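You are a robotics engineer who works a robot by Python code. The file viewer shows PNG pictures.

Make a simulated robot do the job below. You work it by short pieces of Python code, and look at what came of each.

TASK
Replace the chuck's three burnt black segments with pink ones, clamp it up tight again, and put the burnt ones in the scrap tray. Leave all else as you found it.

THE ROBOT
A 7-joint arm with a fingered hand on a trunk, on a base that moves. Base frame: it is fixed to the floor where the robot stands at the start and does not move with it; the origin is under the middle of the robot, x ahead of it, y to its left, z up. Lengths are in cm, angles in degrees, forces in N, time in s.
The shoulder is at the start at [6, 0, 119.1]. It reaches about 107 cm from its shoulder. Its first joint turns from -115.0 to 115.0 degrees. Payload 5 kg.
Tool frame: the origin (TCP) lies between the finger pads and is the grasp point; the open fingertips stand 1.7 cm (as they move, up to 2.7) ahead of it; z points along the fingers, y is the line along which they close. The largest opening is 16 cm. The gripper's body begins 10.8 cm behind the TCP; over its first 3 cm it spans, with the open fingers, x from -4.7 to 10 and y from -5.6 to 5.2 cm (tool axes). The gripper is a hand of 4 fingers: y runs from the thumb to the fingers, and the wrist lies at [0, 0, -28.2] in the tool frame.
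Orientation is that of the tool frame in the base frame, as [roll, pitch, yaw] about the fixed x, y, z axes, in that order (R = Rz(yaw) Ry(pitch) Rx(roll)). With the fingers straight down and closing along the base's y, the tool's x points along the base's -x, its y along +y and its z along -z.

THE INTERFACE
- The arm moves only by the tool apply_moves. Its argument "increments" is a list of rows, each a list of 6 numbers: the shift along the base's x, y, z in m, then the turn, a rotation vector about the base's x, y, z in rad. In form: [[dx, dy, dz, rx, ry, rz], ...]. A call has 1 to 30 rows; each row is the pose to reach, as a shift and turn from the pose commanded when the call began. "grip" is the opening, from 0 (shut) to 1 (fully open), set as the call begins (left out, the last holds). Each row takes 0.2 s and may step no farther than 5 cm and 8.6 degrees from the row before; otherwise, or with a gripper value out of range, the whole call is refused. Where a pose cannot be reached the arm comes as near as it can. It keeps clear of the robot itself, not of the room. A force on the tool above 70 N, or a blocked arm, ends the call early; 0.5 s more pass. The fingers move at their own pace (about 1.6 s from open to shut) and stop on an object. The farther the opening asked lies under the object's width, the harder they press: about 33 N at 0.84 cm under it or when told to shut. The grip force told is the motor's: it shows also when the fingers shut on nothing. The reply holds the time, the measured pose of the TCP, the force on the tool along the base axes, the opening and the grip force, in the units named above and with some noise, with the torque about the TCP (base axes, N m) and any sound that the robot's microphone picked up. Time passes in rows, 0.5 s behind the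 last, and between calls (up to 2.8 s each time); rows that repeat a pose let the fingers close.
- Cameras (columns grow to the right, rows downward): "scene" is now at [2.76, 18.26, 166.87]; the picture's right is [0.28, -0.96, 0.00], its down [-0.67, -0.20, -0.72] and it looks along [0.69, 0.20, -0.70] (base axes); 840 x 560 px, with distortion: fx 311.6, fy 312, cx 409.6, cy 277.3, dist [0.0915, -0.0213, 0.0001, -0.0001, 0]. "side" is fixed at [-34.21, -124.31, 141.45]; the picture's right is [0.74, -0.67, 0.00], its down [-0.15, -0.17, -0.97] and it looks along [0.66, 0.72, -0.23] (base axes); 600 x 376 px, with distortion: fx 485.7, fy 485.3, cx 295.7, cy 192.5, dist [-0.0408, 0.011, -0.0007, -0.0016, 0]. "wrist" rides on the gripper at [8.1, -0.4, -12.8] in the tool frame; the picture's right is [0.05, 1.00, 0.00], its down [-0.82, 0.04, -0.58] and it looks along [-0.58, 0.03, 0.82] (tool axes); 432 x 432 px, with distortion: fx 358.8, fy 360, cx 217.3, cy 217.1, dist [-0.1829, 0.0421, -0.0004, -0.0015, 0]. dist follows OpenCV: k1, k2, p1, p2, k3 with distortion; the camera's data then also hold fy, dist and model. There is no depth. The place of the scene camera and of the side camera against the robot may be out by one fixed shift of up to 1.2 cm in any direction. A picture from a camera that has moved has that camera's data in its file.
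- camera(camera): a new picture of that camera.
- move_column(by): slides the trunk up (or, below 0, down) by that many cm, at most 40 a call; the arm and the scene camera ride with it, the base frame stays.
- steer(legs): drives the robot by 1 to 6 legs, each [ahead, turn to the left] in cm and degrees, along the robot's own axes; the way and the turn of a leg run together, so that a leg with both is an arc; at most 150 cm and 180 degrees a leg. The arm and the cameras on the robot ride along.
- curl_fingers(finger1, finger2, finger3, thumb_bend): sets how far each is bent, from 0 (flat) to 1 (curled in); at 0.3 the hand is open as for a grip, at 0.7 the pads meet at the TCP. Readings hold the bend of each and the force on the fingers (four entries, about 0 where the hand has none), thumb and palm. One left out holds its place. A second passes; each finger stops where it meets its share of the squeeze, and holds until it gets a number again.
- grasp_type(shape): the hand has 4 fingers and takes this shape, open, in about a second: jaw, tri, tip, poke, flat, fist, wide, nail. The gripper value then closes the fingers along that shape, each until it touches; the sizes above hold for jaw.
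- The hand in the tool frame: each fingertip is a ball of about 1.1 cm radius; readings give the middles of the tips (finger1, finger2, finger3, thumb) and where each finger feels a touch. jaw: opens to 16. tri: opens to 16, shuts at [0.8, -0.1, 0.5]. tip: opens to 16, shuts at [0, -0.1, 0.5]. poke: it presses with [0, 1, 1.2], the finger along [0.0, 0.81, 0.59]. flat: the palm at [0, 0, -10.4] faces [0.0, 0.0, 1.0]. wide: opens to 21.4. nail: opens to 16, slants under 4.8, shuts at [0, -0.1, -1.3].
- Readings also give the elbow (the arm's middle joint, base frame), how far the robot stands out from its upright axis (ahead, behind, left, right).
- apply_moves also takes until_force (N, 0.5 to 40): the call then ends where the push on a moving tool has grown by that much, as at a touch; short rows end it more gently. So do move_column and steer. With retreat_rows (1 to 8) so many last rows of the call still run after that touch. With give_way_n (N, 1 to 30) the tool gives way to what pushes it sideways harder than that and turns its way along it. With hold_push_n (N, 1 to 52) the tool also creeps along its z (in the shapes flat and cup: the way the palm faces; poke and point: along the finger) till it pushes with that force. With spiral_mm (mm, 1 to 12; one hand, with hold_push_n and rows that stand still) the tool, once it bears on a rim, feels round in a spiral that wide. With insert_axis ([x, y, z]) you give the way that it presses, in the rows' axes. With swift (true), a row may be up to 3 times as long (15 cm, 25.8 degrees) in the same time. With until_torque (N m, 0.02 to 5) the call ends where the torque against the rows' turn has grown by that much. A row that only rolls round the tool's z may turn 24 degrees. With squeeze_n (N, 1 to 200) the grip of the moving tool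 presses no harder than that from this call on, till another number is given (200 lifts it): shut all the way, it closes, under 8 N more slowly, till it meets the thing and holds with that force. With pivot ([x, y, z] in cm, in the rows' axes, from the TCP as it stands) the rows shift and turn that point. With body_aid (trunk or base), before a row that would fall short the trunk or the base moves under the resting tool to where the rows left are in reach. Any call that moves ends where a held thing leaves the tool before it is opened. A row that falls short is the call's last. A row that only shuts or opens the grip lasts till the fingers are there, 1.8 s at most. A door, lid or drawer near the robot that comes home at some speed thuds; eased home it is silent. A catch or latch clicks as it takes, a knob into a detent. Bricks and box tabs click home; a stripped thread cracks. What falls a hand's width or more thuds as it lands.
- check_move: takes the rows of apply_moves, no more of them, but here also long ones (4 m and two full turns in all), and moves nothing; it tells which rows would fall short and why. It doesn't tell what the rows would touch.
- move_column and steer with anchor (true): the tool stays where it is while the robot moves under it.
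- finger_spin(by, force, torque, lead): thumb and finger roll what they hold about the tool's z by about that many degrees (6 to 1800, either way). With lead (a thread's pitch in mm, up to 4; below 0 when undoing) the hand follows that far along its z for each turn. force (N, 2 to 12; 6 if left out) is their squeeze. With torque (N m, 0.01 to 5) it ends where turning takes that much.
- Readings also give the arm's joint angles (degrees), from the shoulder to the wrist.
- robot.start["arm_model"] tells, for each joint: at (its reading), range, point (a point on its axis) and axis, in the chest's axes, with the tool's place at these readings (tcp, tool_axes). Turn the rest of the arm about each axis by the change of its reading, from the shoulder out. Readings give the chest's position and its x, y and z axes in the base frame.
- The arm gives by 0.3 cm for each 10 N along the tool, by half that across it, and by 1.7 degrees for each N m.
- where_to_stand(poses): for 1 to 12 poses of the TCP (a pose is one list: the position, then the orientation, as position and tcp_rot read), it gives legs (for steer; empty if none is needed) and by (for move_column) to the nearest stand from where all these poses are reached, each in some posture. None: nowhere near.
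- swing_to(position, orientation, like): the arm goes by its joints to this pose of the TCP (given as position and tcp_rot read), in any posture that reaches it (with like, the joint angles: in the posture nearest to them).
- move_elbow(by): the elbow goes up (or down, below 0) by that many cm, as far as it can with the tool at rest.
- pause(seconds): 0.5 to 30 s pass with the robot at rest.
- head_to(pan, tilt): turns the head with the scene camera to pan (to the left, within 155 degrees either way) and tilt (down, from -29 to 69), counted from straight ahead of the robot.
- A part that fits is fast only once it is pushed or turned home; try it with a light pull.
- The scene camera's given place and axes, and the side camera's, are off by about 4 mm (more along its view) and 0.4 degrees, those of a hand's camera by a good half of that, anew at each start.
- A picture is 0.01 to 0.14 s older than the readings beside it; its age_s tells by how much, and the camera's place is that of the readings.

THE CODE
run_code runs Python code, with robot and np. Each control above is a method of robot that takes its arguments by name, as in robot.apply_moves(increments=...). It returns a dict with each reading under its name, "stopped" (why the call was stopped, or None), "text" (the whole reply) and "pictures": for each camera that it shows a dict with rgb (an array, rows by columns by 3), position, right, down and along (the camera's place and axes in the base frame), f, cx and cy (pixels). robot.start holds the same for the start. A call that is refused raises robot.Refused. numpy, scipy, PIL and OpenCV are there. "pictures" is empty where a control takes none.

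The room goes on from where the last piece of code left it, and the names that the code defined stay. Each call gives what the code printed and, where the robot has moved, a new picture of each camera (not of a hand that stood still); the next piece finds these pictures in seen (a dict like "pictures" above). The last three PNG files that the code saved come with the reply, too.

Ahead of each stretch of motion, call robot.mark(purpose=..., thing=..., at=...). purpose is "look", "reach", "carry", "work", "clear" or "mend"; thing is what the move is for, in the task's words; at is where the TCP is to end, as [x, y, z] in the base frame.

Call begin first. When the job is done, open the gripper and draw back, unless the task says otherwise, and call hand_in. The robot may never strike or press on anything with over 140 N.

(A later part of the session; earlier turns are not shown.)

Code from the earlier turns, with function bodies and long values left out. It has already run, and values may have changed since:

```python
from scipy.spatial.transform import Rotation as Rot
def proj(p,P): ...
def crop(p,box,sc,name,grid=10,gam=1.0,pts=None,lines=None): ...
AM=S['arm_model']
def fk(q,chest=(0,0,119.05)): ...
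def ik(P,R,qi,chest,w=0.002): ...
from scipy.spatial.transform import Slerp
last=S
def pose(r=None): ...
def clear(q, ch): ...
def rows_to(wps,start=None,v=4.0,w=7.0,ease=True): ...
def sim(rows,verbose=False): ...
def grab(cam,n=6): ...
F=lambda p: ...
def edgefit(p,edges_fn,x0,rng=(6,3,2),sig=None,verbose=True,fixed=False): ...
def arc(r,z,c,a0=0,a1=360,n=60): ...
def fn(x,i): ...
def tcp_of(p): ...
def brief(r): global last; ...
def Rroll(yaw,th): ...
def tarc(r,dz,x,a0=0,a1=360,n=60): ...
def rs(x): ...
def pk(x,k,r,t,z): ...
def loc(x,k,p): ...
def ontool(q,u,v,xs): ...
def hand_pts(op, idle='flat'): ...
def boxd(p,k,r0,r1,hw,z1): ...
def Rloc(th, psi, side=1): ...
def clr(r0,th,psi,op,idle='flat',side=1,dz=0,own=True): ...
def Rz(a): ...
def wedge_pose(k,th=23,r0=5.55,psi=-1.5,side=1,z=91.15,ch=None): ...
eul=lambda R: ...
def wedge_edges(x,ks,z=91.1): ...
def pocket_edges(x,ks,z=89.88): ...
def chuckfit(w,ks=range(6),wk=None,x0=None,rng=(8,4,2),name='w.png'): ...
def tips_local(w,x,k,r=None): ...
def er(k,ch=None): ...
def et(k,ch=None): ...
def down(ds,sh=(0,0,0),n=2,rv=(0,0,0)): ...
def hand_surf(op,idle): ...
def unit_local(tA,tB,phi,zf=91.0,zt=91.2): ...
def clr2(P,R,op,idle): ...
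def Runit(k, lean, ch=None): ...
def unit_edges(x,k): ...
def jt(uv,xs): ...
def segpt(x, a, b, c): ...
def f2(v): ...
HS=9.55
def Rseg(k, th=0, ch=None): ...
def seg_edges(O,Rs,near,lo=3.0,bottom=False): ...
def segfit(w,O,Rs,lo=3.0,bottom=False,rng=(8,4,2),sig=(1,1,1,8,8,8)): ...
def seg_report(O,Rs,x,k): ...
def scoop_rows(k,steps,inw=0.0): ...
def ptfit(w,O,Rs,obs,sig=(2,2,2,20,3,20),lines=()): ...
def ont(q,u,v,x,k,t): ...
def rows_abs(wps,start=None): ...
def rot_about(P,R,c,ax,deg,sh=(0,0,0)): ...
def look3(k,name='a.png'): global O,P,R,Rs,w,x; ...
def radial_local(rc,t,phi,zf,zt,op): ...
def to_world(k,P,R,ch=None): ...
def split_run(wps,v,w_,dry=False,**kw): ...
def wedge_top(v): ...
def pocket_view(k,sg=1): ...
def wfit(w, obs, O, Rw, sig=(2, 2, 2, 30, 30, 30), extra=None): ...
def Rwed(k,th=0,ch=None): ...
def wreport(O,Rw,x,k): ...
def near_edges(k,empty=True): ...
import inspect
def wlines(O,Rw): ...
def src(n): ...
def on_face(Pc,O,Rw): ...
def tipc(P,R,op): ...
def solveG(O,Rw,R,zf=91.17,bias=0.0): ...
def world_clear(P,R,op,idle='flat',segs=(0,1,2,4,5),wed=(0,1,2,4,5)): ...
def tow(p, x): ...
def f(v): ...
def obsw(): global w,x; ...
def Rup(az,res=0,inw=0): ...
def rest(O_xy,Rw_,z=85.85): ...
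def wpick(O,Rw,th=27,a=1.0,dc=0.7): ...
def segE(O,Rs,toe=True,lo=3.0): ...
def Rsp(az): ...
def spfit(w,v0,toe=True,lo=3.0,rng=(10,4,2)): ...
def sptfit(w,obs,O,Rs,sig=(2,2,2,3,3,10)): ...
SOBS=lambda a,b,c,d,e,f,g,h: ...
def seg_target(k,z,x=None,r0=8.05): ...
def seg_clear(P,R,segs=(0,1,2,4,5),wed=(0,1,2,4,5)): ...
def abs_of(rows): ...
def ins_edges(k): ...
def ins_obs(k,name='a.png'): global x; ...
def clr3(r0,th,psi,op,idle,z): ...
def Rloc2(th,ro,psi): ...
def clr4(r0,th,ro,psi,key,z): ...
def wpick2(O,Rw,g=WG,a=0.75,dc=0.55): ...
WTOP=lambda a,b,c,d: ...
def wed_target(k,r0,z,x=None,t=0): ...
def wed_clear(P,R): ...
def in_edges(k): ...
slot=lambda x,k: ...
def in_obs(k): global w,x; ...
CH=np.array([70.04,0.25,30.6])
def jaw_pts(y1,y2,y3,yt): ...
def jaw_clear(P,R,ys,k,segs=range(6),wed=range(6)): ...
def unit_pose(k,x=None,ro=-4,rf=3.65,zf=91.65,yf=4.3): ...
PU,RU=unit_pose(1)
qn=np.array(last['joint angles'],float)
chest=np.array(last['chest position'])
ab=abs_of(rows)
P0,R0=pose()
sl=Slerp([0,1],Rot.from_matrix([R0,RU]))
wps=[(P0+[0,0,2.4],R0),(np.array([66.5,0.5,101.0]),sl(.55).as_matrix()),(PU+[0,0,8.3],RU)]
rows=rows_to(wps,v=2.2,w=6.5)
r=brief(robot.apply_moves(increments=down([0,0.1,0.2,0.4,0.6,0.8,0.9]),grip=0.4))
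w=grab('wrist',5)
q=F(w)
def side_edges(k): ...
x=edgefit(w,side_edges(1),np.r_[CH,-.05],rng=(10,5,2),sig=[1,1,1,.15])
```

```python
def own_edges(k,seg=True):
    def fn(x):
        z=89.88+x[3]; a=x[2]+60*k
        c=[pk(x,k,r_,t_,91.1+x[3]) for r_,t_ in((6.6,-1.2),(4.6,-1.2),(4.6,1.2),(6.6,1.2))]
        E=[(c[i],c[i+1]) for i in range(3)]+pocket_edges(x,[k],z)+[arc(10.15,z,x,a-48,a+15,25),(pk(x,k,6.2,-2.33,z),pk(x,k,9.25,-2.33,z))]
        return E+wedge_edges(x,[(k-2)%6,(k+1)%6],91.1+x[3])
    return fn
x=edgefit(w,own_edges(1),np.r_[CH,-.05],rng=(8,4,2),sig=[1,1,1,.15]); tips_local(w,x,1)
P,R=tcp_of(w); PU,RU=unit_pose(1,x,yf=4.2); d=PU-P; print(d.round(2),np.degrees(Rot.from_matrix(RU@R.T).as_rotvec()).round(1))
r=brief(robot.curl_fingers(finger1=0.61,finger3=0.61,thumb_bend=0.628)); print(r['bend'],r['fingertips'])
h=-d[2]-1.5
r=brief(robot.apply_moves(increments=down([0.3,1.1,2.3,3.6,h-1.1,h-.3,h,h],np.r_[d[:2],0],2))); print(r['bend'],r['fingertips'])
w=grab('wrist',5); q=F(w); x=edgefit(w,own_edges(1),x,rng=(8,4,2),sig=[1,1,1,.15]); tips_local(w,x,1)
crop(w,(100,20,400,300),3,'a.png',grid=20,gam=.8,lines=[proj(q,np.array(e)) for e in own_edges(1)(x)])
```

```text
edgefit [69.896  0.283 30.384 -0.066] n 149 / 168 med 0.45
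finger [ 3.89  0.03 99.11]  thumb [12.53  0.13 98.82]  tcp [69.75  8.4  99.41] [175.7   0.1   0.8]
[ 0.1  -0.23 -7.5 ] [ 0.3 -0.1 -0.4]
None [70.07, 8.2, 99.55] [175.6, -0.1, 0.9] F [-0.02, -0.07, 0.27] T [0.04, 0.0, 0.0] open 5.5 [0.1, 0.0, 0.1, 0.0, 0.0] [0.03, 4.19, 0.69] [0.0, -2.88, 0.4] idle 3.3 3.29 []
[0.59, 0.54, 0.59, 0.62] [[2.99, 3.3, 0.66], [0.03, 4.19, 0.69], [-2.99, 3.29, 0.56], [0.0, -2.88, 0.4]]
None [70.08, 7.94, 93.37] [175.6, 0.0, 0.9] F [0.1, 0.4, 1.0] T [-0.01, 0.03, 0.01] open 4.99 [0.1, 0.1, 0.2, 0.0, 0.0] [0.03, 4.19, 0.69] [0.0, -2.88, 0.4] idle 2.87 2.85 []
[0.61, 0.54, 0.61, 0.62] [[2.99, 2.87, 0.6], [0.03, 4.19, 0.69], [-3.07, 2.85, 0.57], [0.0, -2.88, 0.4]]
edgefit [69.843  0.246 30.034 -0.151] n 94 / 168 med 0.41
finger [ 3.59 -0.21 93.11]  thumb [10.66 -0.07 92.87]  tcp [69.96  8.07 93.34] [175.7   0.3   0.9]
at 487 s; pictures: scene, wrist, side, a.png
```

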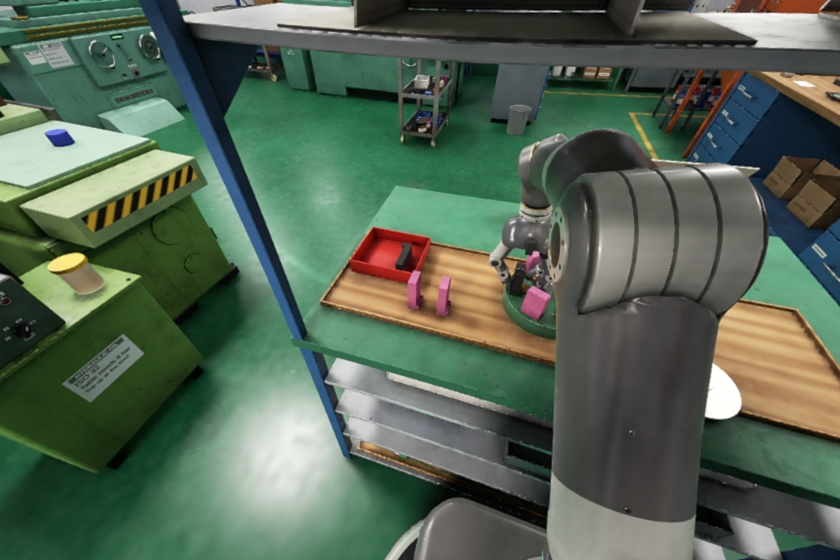

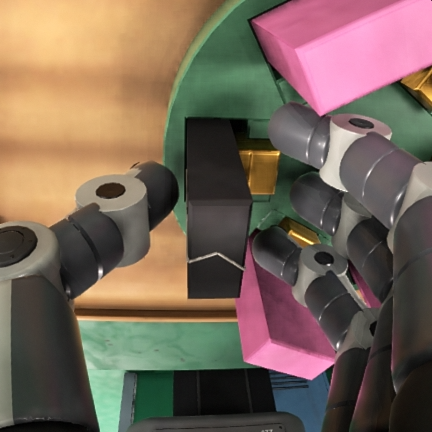

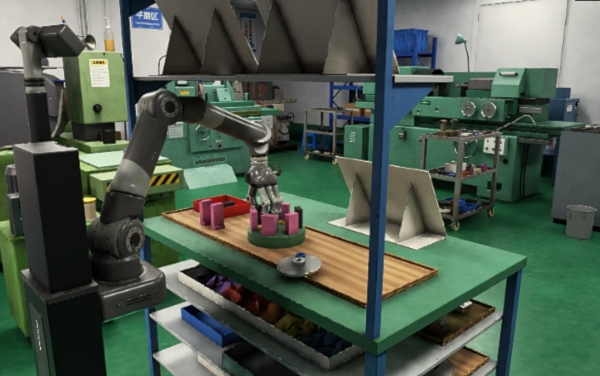

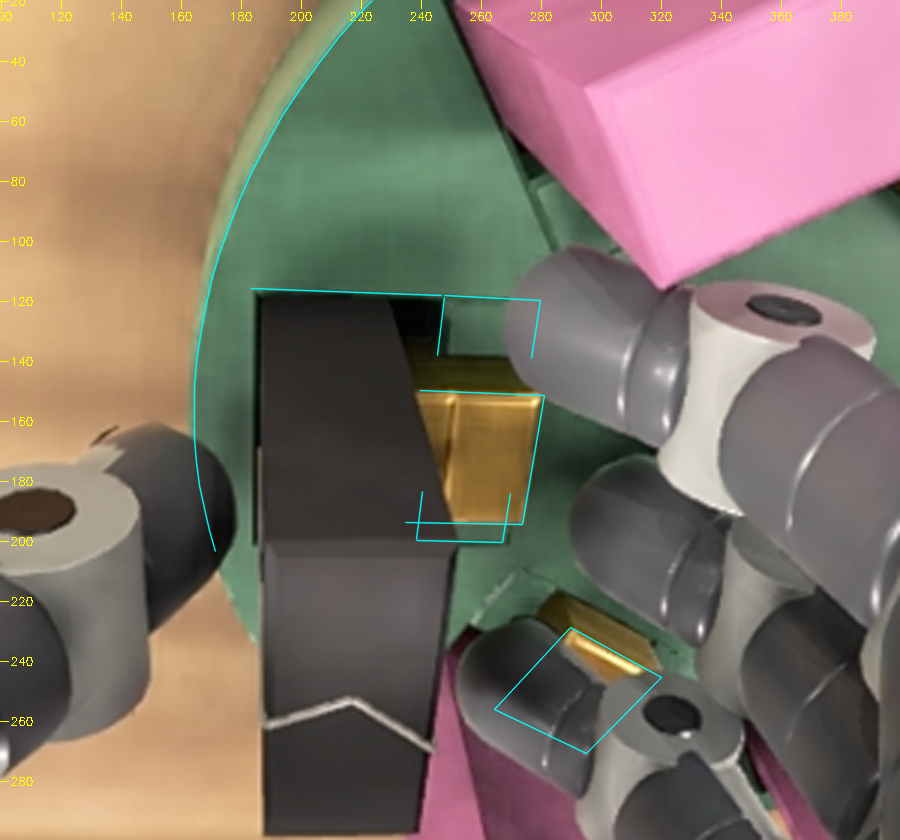

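```python
P,R=tcp_of(w)
# Rseg columns: toward toe (inward), -t, up ; the camera is on the -t side
O,Rs=sptfit(w,[((1,2.2,HS),(252,202)),((-1,2.2,HS),(187.3,201.3)),((1,-2.2,HS),(240,297.3)),((-1,-2.2,HS),(188,297.7))],pk(x,1,7.95,0,87.4+x[3]),Rseg(1,0,x),sig=(1,1,.1,.3,.3,3)); seg_report(O,Rs,x,1)
print('segment centre in tool',(R.T@(O+Rs@[0,0,4.2]-P)).round(2))
tseg=loc(x,1,O)[1]; f2=loc(x,1,P+R@np.array(last['fingertips'][1]))
sh=(3.68-f2[0])*er(1)+(0.5*tseg-f2[1])*et(1); print(sh)
r=brief(robot.apply_moves(increments=down([0.15,0.5,0.85,1.1,1.25,1.4,1.55,1.7],sh,2),until_force=2.0)); print(r['bend'],r['fingertips'])
def own_obs(k):
    global w,x
    w=grab('wrist',4); q=F(w); x=edgefit(w,lambda x:own_edges(k)(x)[:11],x,rng=(6,3,2),sig=[1,1,.1,.1]); tips_local(w,x,k)
    crop(w,(130,70,350,290),4,'a.png',grid=20,gam=.7,lines=[proj(q,np.array(e)) for e in own_edges(k)(x)[:11]])
x[2]=30.45; own_obs(1)
```

```text
res [-0.4 -0.5  0.6  0.2 -0.4 -0.2  0.   0.6]
toe-bottom edge [ 6.26  0.07 87.41] tilt out 0.0 side 0.0 yaw 0.9
segment centre in tool [-0.2  -0.33  1.86]
[-0.256  0.087  0.   ]
None [69.86, 7.93, 91.45] [175.6, 0.0, 0.9] F [-0.5, -0.5, -0.4] T [0.02, 0.02, 0.03] open 4.99 [0.0, 0.1, 0.1, 0.0, 0.1] [0.03, 4.19, 0.69] [0.0, -2.88, 0.4] idle 2.87 2.85 []
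[0.61, 0.54, 0.61, 0.62] [[2.99, 2.87, 0.6], [0.03, 4.19, 0.69], [-3.07, 2.85, 0.57], [0.0, -2.88, 0.4]]
edgefit [69.967  0.282 31.033 -0.122] n 62 / 104 med 0.38
finger [ 3.75  0.11 91.38]  thumb [10.82  0.12 91.15]  tcp [69.69  8.26 91.64] [175.8   0.1   0.9]
at 489 s; pictures: scene, wrist, side, a.png
```

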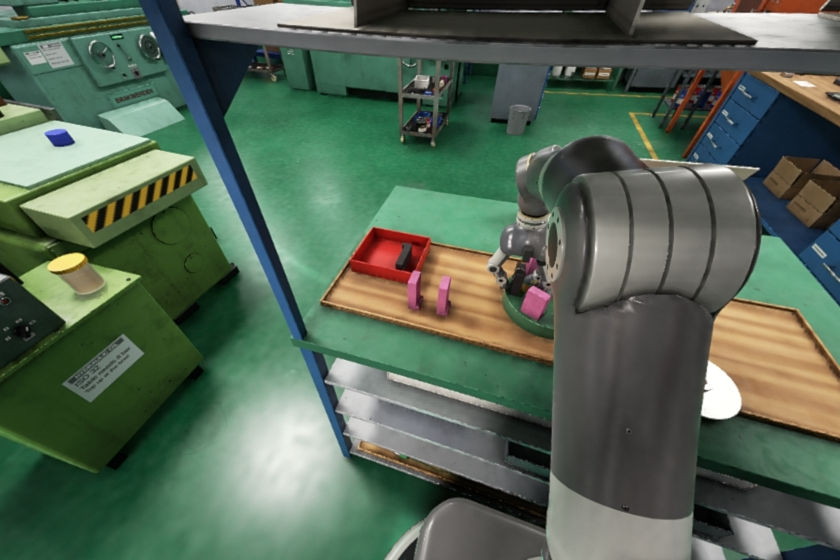

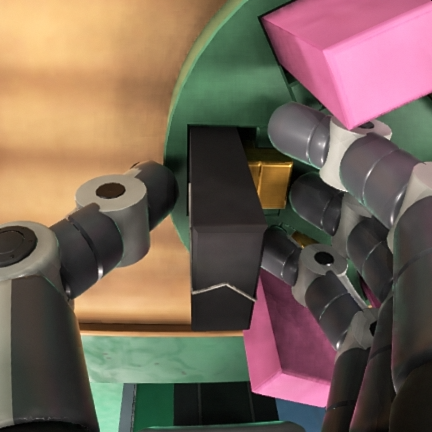

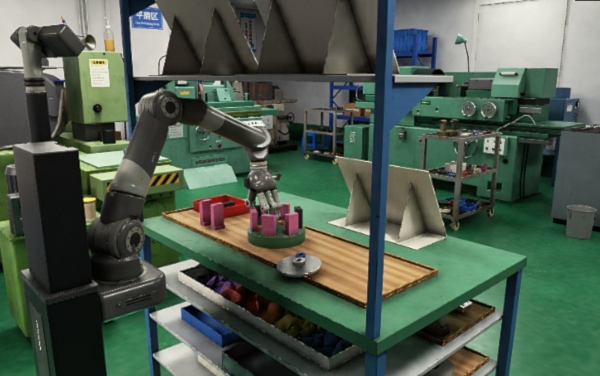

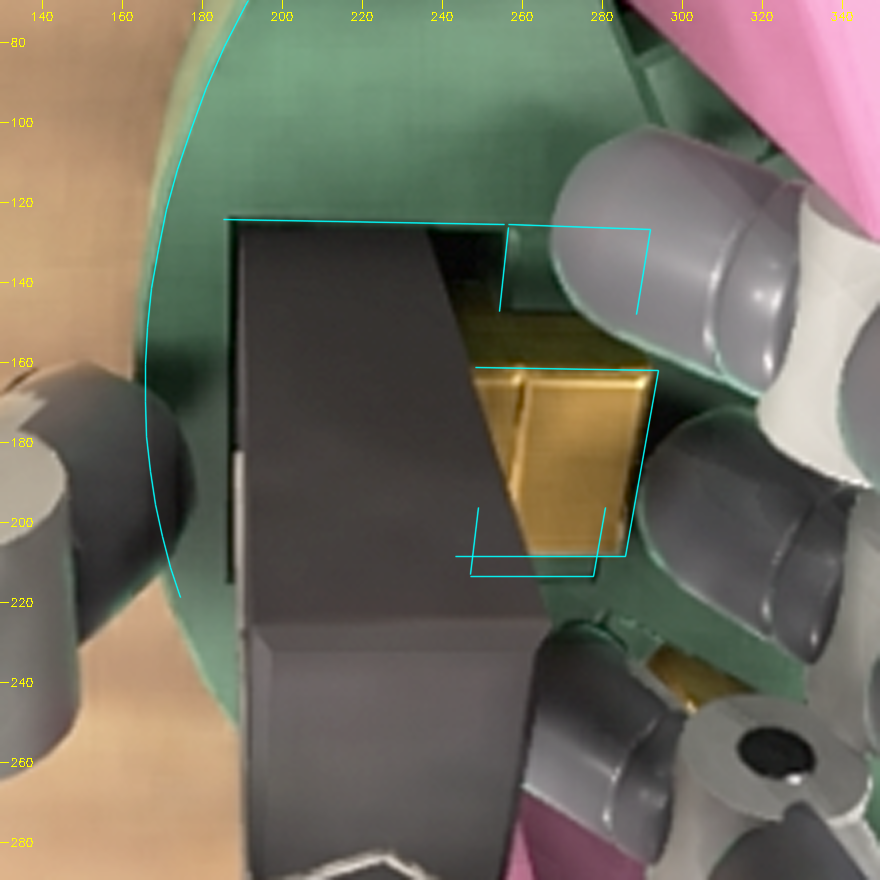

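```python
r=brief(robot.apply_moves(increments=down([-0.2]*8),grip=0.0,squeeze_n=22)); print(r['bend'],r['fingertips'],r['finger_force'])
own_obs(1)
```

```text
None [69.94, 8.05, 91.89] [175.5, 0.0, 0.9] F [0.12, 0.0, 0.57] T [-0.08, 0.0, -0.06] open 1.91 [5.8, 5.5, 0.9, 0.0, 12.5] [-0.06, 3.75, 0.59] [0.04, -1.92, 0.29] idle 1.5 0.41 ['touch: [[2.33, 1.06, 0.62], [0.01, 3.21, 1.12], [-2.01, 0.78, 0.09], [-0.02, -0.87, 0.49]]']
[0.68, 0.56, 0.72, 0.66] [[3.04, 1.5, 0.6], [-0.06, 3.75, 0.59], [-3.07, 0.41, 0.33], [0.04, -1.92, 0.29]] 21.9
edgefit [70.066  0.354 29.651  0.289] n 48 / 104 med 0.36
finger [ 4.23  0.29 91.18]  thumb [ 9.91  0.3  91.05]  tcp [69.81  8.37 91.77] [175.7   0.    0.8]
at 491 s; pictures: scene, wrist, side, a.png
```

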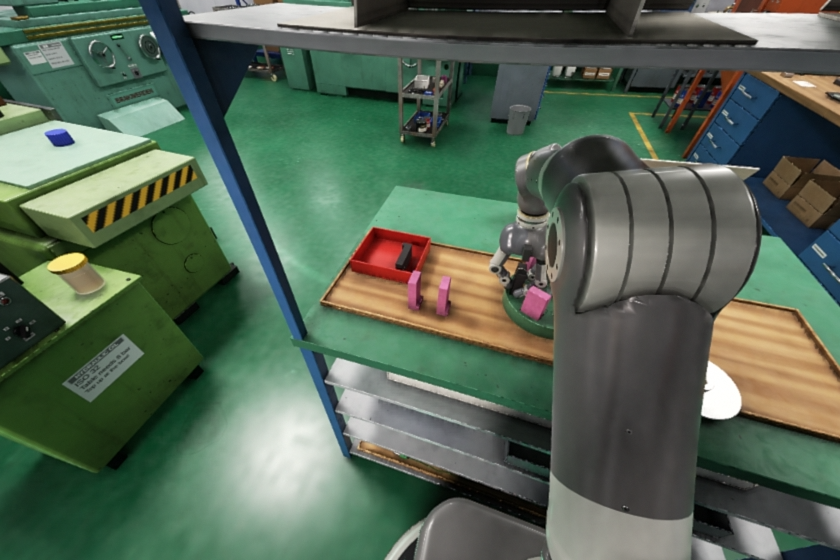

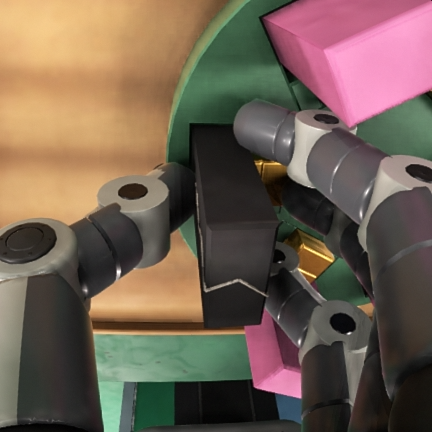

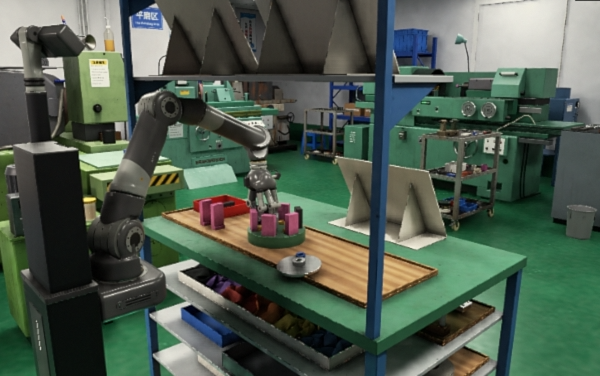

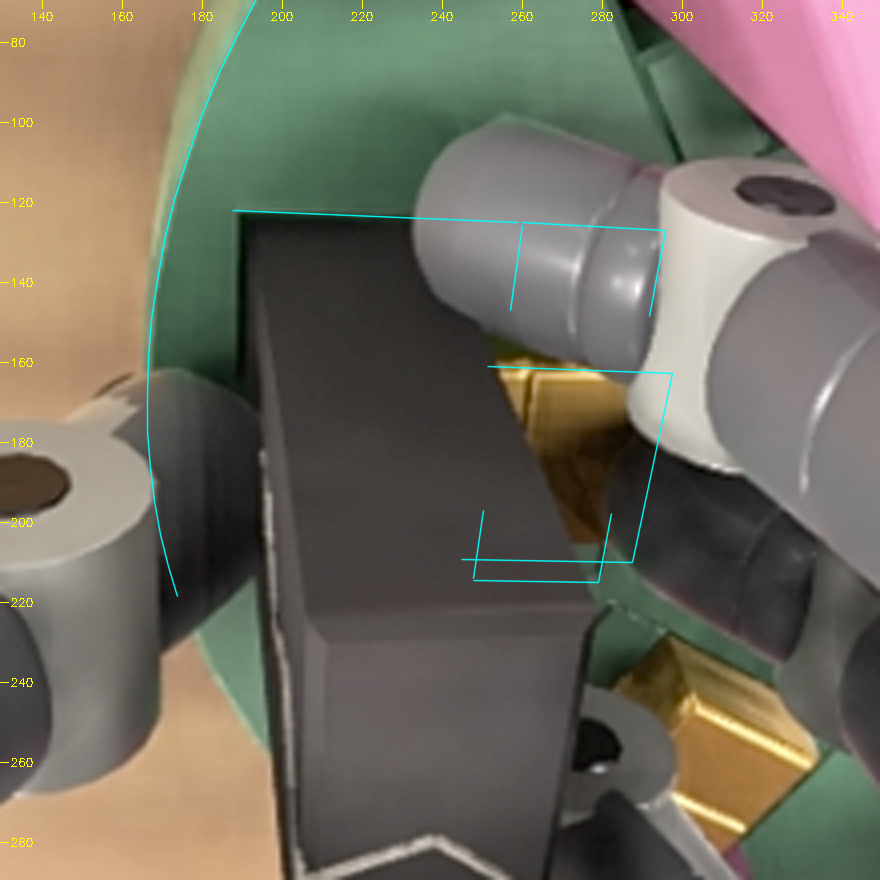

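```python
robot.mark(purpose='carry',thing='left burnt segment with its wedge, out onto the board',at=[76,22,90.4])
r=brief(robot.apply_moves(increments=down([-0.1,-0.3,-0.6,-0.95,-1.3,-1.6,-1.6,-1.6]),until_force=12)); print(r['bend'],r['fingertips'])
w=grab('wrist',4); crop(w,(130,70,350,290),4,'a.png',grid=20,gam=.6)
crop(grab('scene',10),(480,235,570,325),9,'s.png',gam=.7)
crop(grab('side',10),(240,175,310,250),11,'c.png',gam=.7)
```

```text
stopped in row 6: the force on the tool changed by as much as was asked; the commanded pose now lies on the row's line, as far along as the tool got [69.88, 8.35, 92.72] [175.9, -0.1, 1.0] F [1.6, 5.8, 0.2] T [0.03, -0.04, 0.01] open 1.16 [10.2, 1.0, 7.8, 0.0, 14.4] [-0.06, 2.55, 0.42] [-0.05, -1.4, 0.26] idle 0.81 0.14 ['touch: [[2.19, 1.1, 0.18], [0.0, 1.58, 0.28], [-2.21, 0.85, -0.17], [0.04, -0.38, 0.15]]']
[0.71, 0.63, 0.74, 0.68] [[2.98, 0.81, 0.39], [-0.06, 2.55, 0.42], [-3.01, 0.14, 0.28], [-0.05, -1.4, 0.26]]
at 493 s; pictures: scene, wrist, side, a.png, s.png, c.png
```

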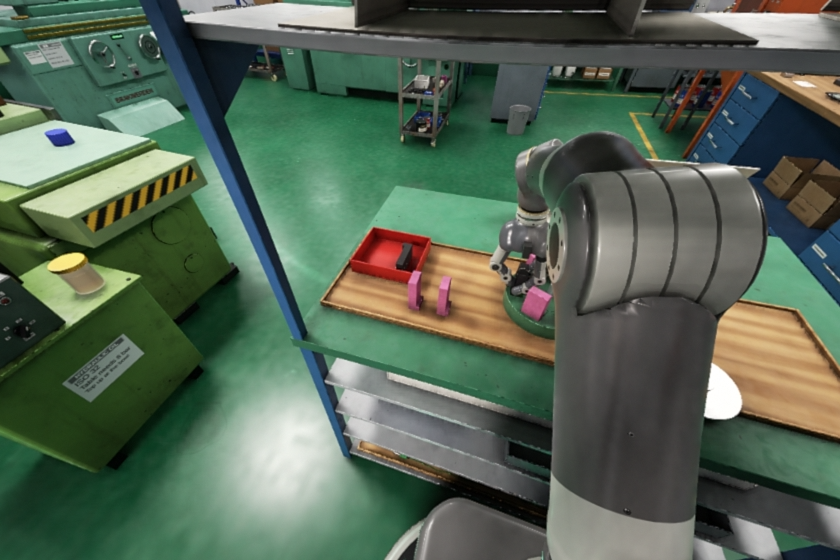

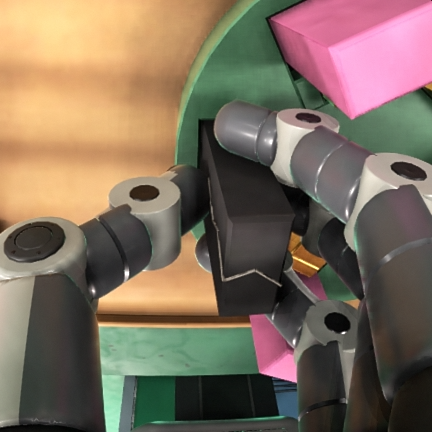

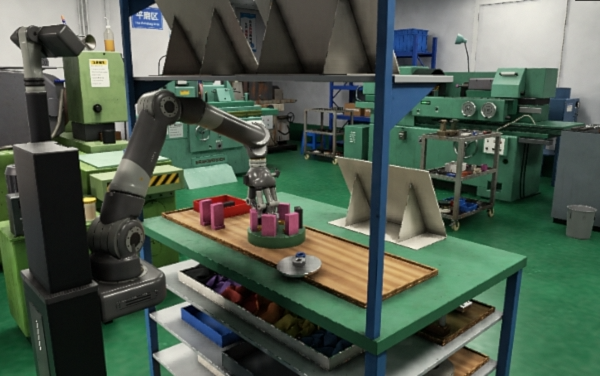

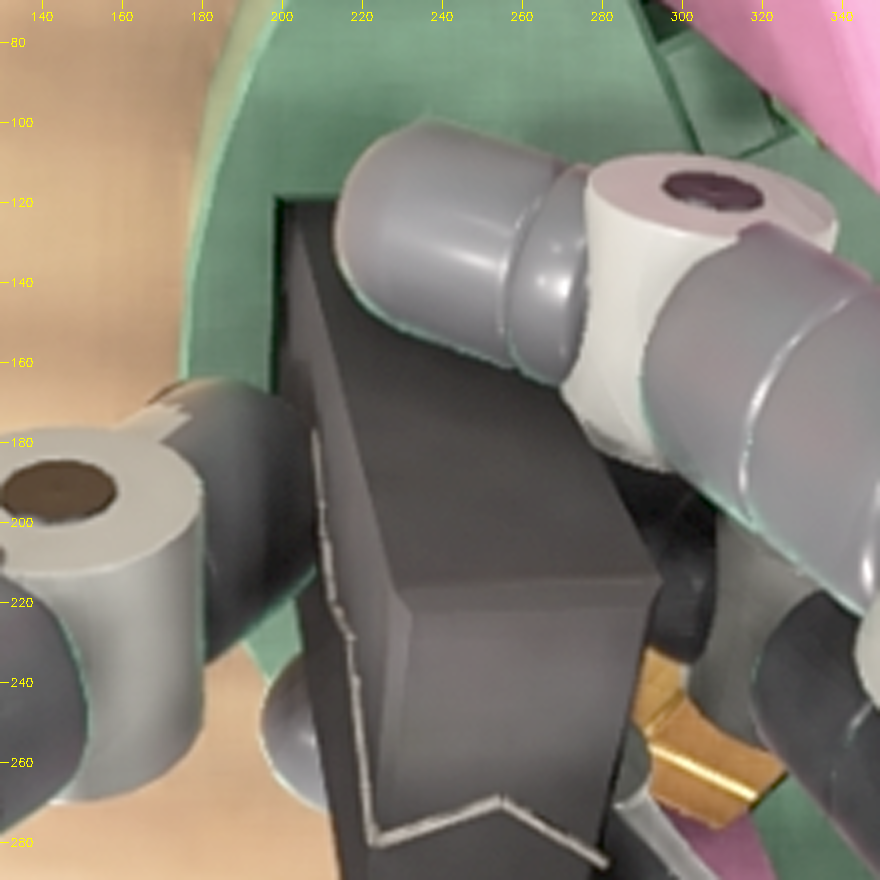

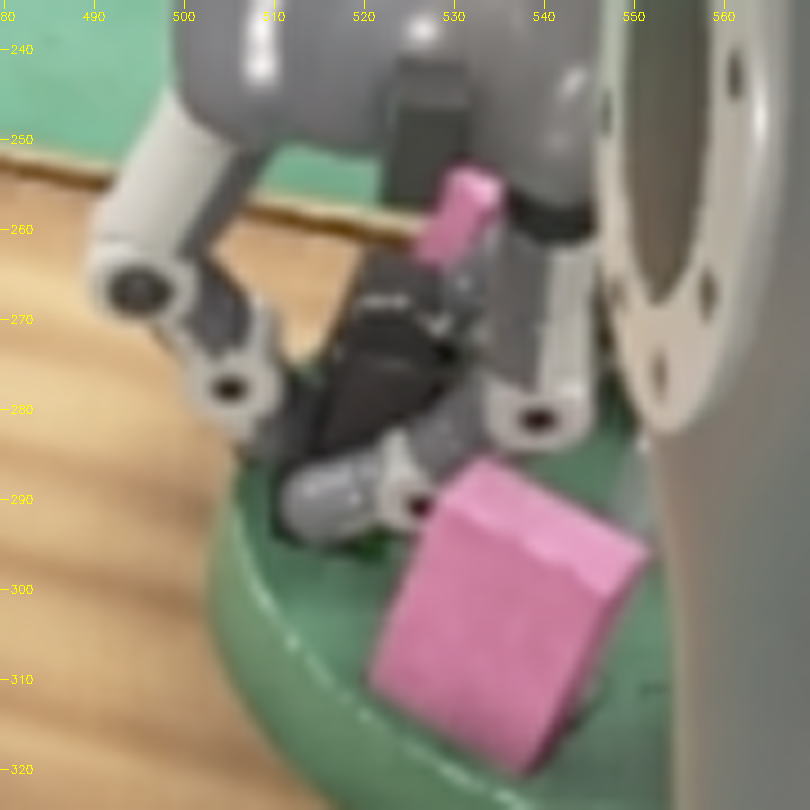

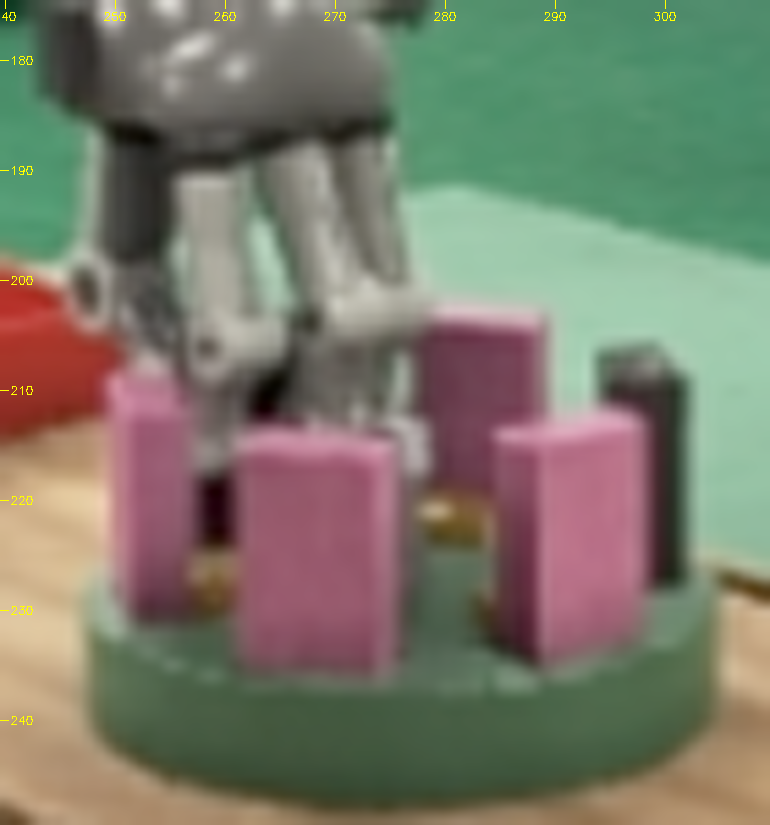

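```python
P0,R0=pose()
robot.mark(purpose='mend',thing='grip on the left burnt segment and its wedge',at=[float(P0[0]),float(P0[1]),91.5])
r=brief(robot.curl_fingers(finger1=0.6,finger2=0.515,finger3=0.6,thumb_bend=0.63)); print(r['bend'],r['fingertips'])
r=brief(robot.apply_moves(increments=down([0,0.1,0.2,0.2],rv=np.radians(2.5)*np.array([1,0.01,0]),n=3))); print(r['bend'],r['fingertips'])
x=np.r_[69.9,0.28,30.5,-0.1]; own_obs(1)
```

```text
None [69.98, 8.24, 92.68] [175.8, 0.1, 1.1] F [0.4, 6.02, -0.35] T [0.01, 0.01, -0.02] open 3.47 [5.2, 0.0, 5.0, 0.0, 0.0] [-0.06, 4.55, 0.44] [-0.01, -2.37, 0.18] idle 1.47 1.21 ['touch: [[2.26, 1.47, 0.29], -, [-2.18, 1.33, 0.45], -]']
[0.69, 0.52, 0.7, 0.62] [[2.97, 1.47, 0.31], [-0.06, 4.55, 0.44], [-2.95, 1.21, 0.55], [-0.01, -2.37, 0.18]]
stopped in row 2: the held thing left the tool; the commanded pose is now the measured one [69.72, 8.36, 92.62] [176.2, 0.2, 0.9] F [0.2, 6.8, -1.8] T [-0.04, -0.03, -0.03] open 4.69 [0.1, 6.2, 0.0, 0.1, 0.1] [-0.07, 4.86, 0.44] [-0.01, -2.37, 0.18] idle 3.02 2.81 ['touch: [-, [0.2, 7.61, -1.99], -, -]']
[0.61, 0.51, 0.61, 0.63] [[3.02, 3.02, 0.57], [-0.07, 4.86, 0.44], [-2.96, 2.81, 0.79], [-0.01, -2.37, 0.18]]
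edgefit [69.919  0.121 30.492 -0.135] n 68 / 104 med 0.46
finger [ 3.49  0.15 92.44]  thumb [10.72  0.15 92.23]  tcp [69.73  8.49 92.43] [176.3   0.4   1. ]
at 495 s; pictures: scene, wrist, side, a.png
```

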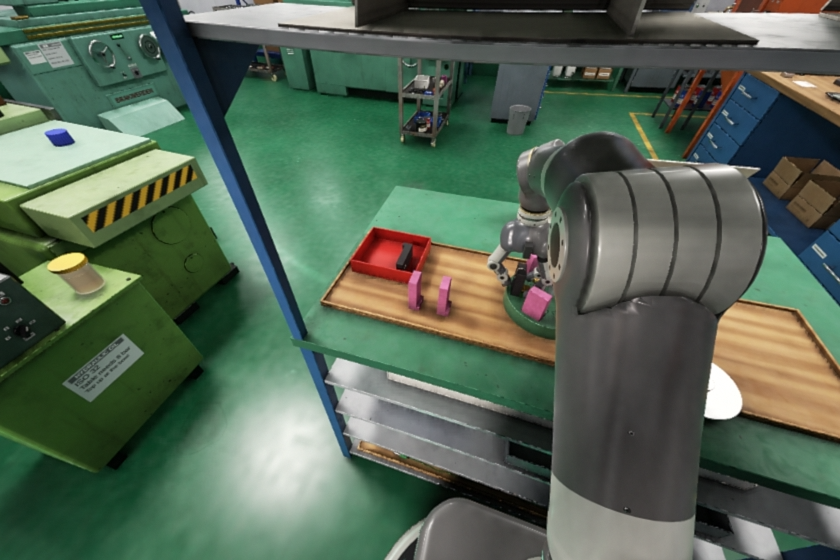

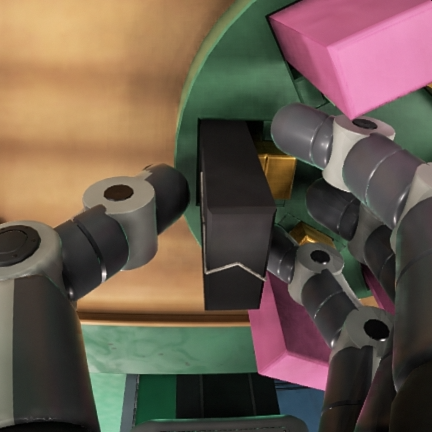

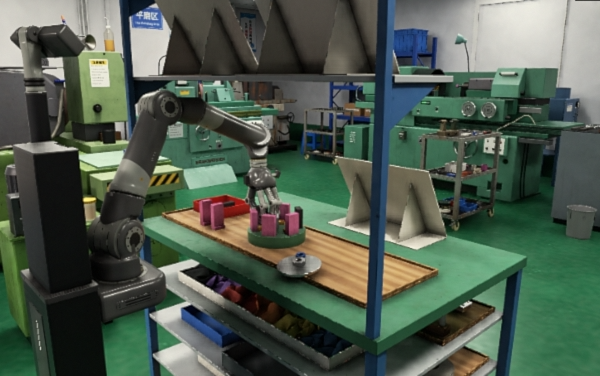

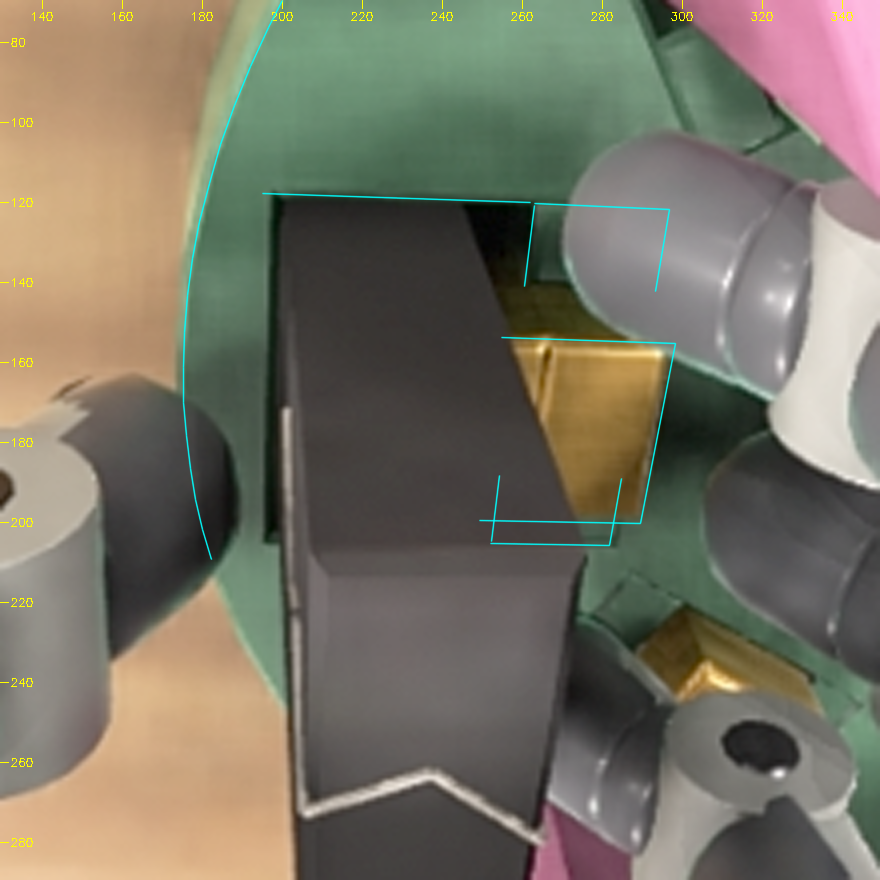

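```python
r=brief(robot.curl_fingers(finger2=0.535)); print(r['bend'],r['fingertips'])
P0,R0=pose()
r=brief(robot.apply_moves(increments=down([0.15,0.45,0.75,0.95,1.1,1.25,1.4,1.55],-0.08*et(1),2,np.radians(2.0)*R0[:,0]),pivot=[float(a) for a in R0@[0,4.4,0.5]],until_force=4)); print(r['bend'],r['fingertips'])
own_obs(1)
```

```text
None [69.89, 8.01, 92.51] [176.3, 0.2, 0.9] F [-0.39, 1.48, -0.15] T [0.0, 0.01, 0.04] open 4.89 [0.1, 0.0, 0.1, 0.0, 0.0] [0.05, 4.38, 0.71] [-0.06, -2.6, 0.4] idle 3.02 3.0 []
[0.6, 0.53, 0.6, 0.63] [[3.02, 3.02, 0.57], [0.05, 4.38, 0.71], [-3.03, 3.0, 0.75], [-0.06, -2.6, 0.4]]
stopped in row 7: the force on the tool changed by as much as was asked; the commanded pose now lies on the row's line, as far along as the tool got [69.77, 8.15, 91.6] [177.8, 0.3, 1.1] F [-0.1, 1.4, 0.8] T [-0.13, 0.0, -0.01] open 5.03 [0.0, 2.0, 0.0, 0.1, 0.0] [0.03, 4.64, 0.65] [-0.03, -2.68, 0.34] idle 3.03 3.0 ['touch: [-, [-0.02, 7.54, -3.16], -, -]']
[0.6, 0.52, 0.6, 0.63] [[2.98, 3.03, 0.63], [0.03, 4.64, 0.65], [-3.03, 3.0, 0.75], [-0.03, -2.68, 0.34]]
edgefit [69.928  0.122 30.869 -0.062] n 61 / 104 med 0.33
finger [ 3.61 -0.02 91.18]  thumb [10.94  0.06 91.21]  tcp [69.78  8.4  91.59] [177.8   0.3   1. ]
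at 498 s; pictures: scene, wrist, side, a.png
```

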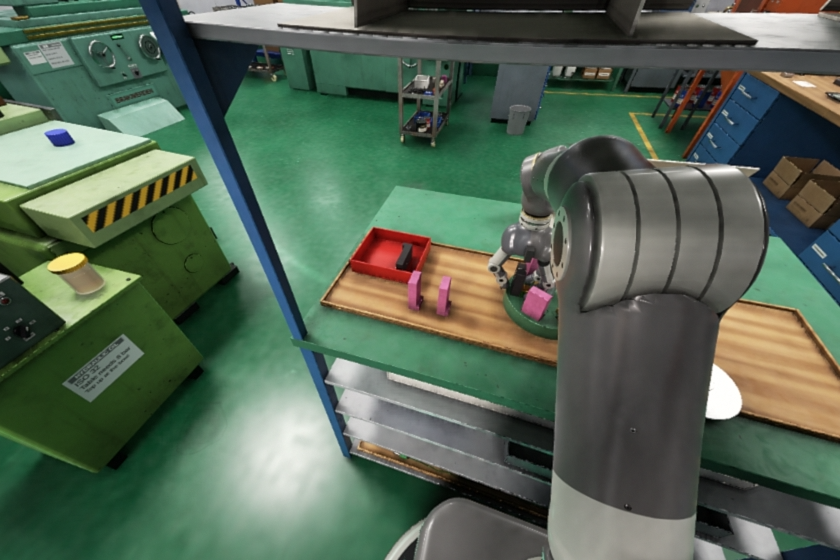

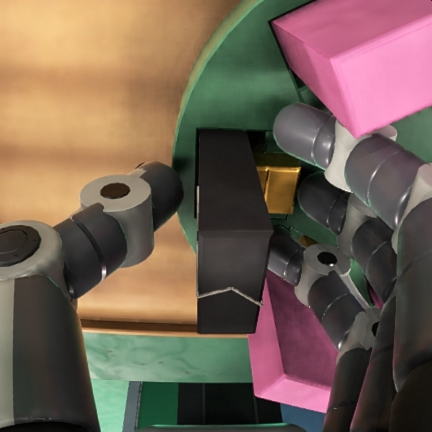

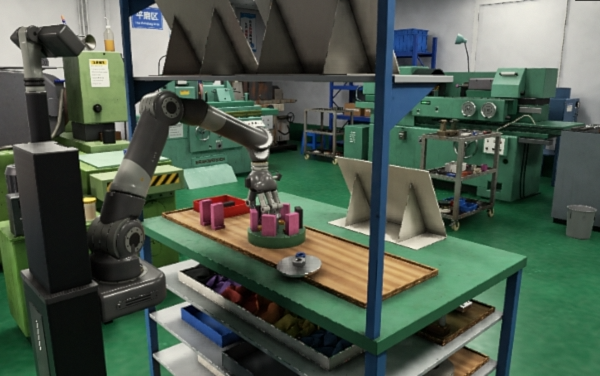

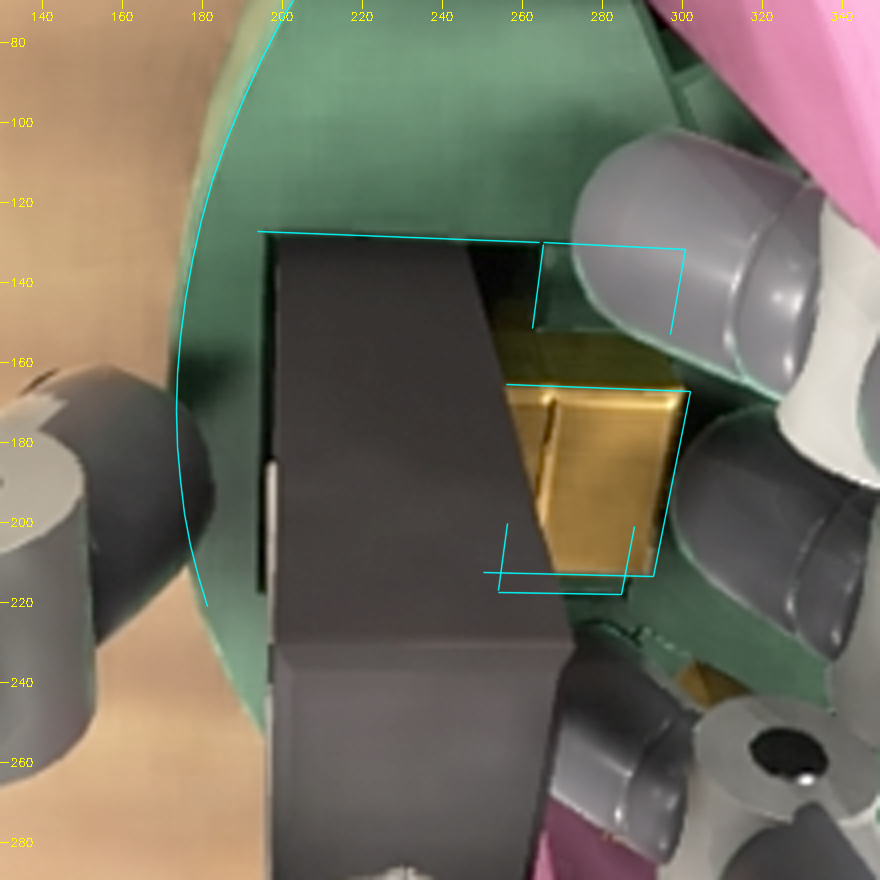

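```python
r=brief(robot.apply_moves(increments=down([0,0.05,0.12,0.2,0.28,0.36,0.44],0.13*er(1),1),until_force=3.5)); print(r['bend'],r['fingertips'])
own_obs(1)
```

```text
stopped in row 6: the force on the tool changed by as much as was asked; the commanded pose now lies on the row's line, as far along as the tool got [69.8, 8.12, 91.6] [177.8, 0.2, 1.1] F [-0.4, -0.2, 2.2] T [-0.15, -0.05, -0.04] open 5.0 [2.4, 1.2, 0.1, 0.0, 0.0] [-0.04, 4.26, 0.61] [-0.03, -2.68, 0.34] idle 3.15 3.17 ['touch: [[3.16, 2.99, 1.94], [-0.02, 7.4, -3.14], -, -]']
[0.6, 0.54, 0.6, 0.63] [[3.01, 3.15, 0.73], [-0.04, 4.26, 0.61], [-3.0, 3.17, 0.73], [-0.03, -2.68, 0.34]]
edgefit [69.936  0.152 30.78  -0.057] n 63 / 104 med 0.28
finger [ 3.93  0.04 91.2 ]  thumb [10.87  0.05 91.21]  tcp [69.82  8.36 91.59] [177.8   0.2   0.9]
at 500 s; pictures: scene, wrist, side, a.png
```

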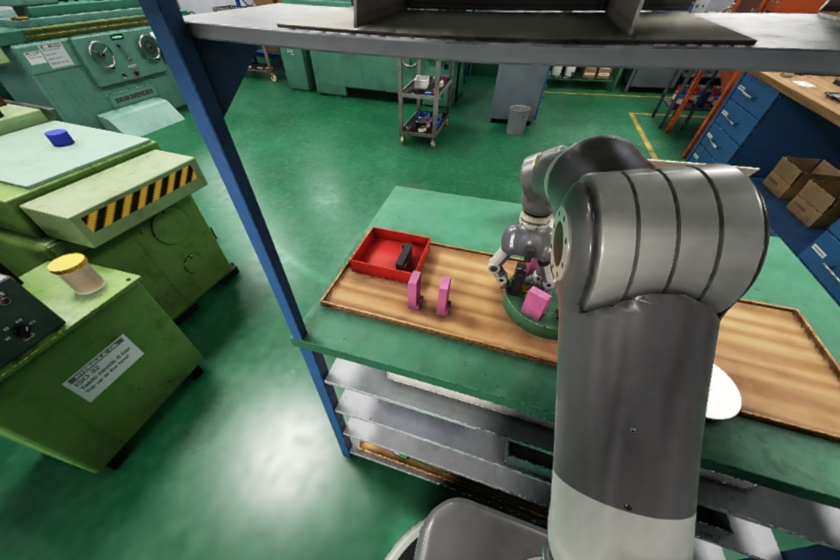

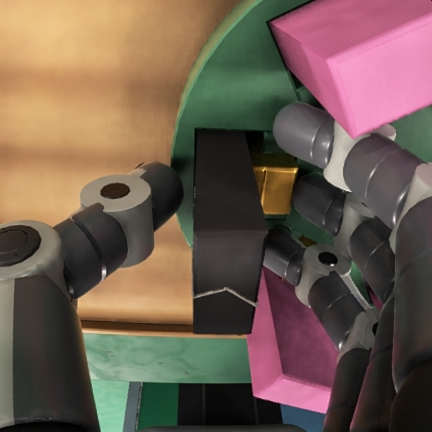

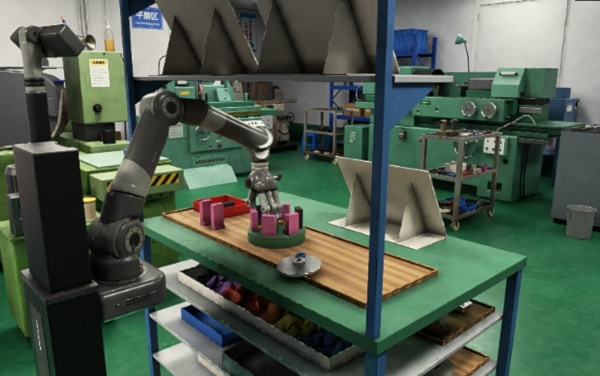

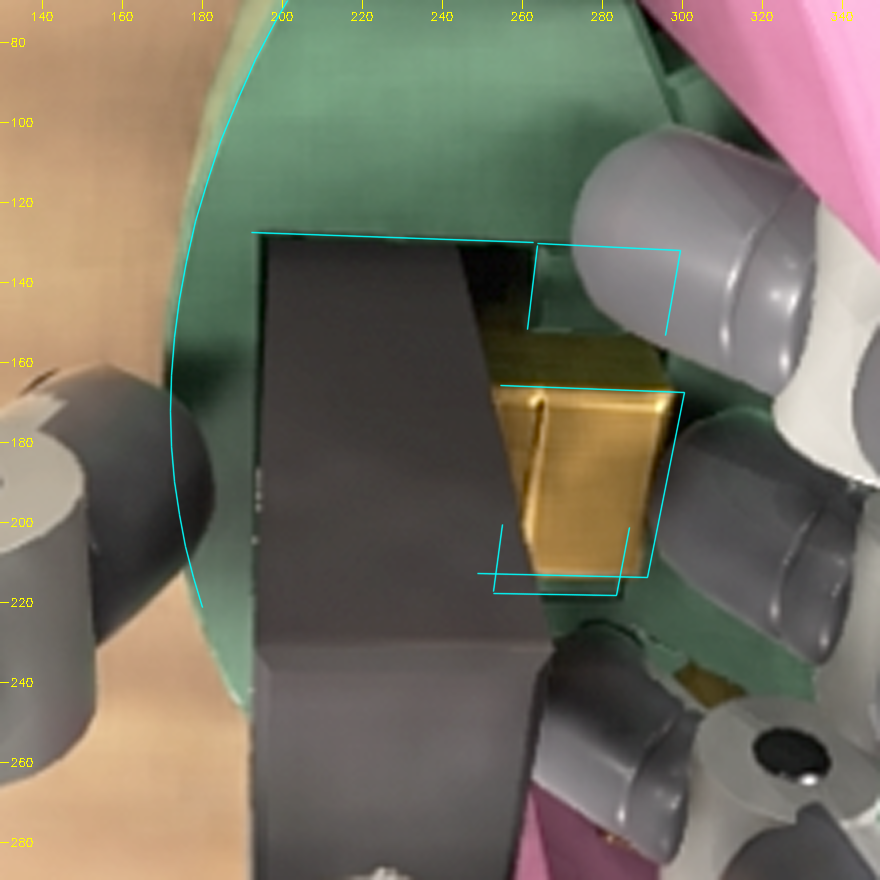

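```python
r=brief(robot.apply_moves(increments=down([-0.05]*12),grip=0.0,squeeze_n=16)); print(r['bend'],r['fingertips'],r['finger_force'])
own_obs(1)
```

```text
None [69.85, 8.26, 91.6] [178.0, 0.3, 0.9] F [0.04, 0.12, 1.4] T [0.01, 0.01, -0.02] open 1.84 [8.5, 5.6, 3.7, 0.1, 13.7] [-0.04, 4.26, 0.61] [0.06, -1.77, 0.3] idle 1.45 0.7 ['touch: [[2.34, 1.18, 0.64], [0.01, 3.54, 0.76], [-2.23, 1.04, 0.34], [-0.02, -1.27, 0.78]]']
[0.69, 0.54, 0.71, 0.67] [[2.91, 1.45, 0.64], [-0.04, 4.26, 0.61], [-3.03, 0.7, 0.51], [0.06, -1.77, 0.3]] 15.8
edgefit [70.009  0.158 30.824 -0.035] n 54 / 104 med 0.7
finger [ 4.09  0.08 91.13]  thumb [10.13 -0.01 91.24]  tcp [69.85  8.52 91.57] [178.1   0.3   1. ]
at 503 s; pictures: scene, wrist, side, a.png
```

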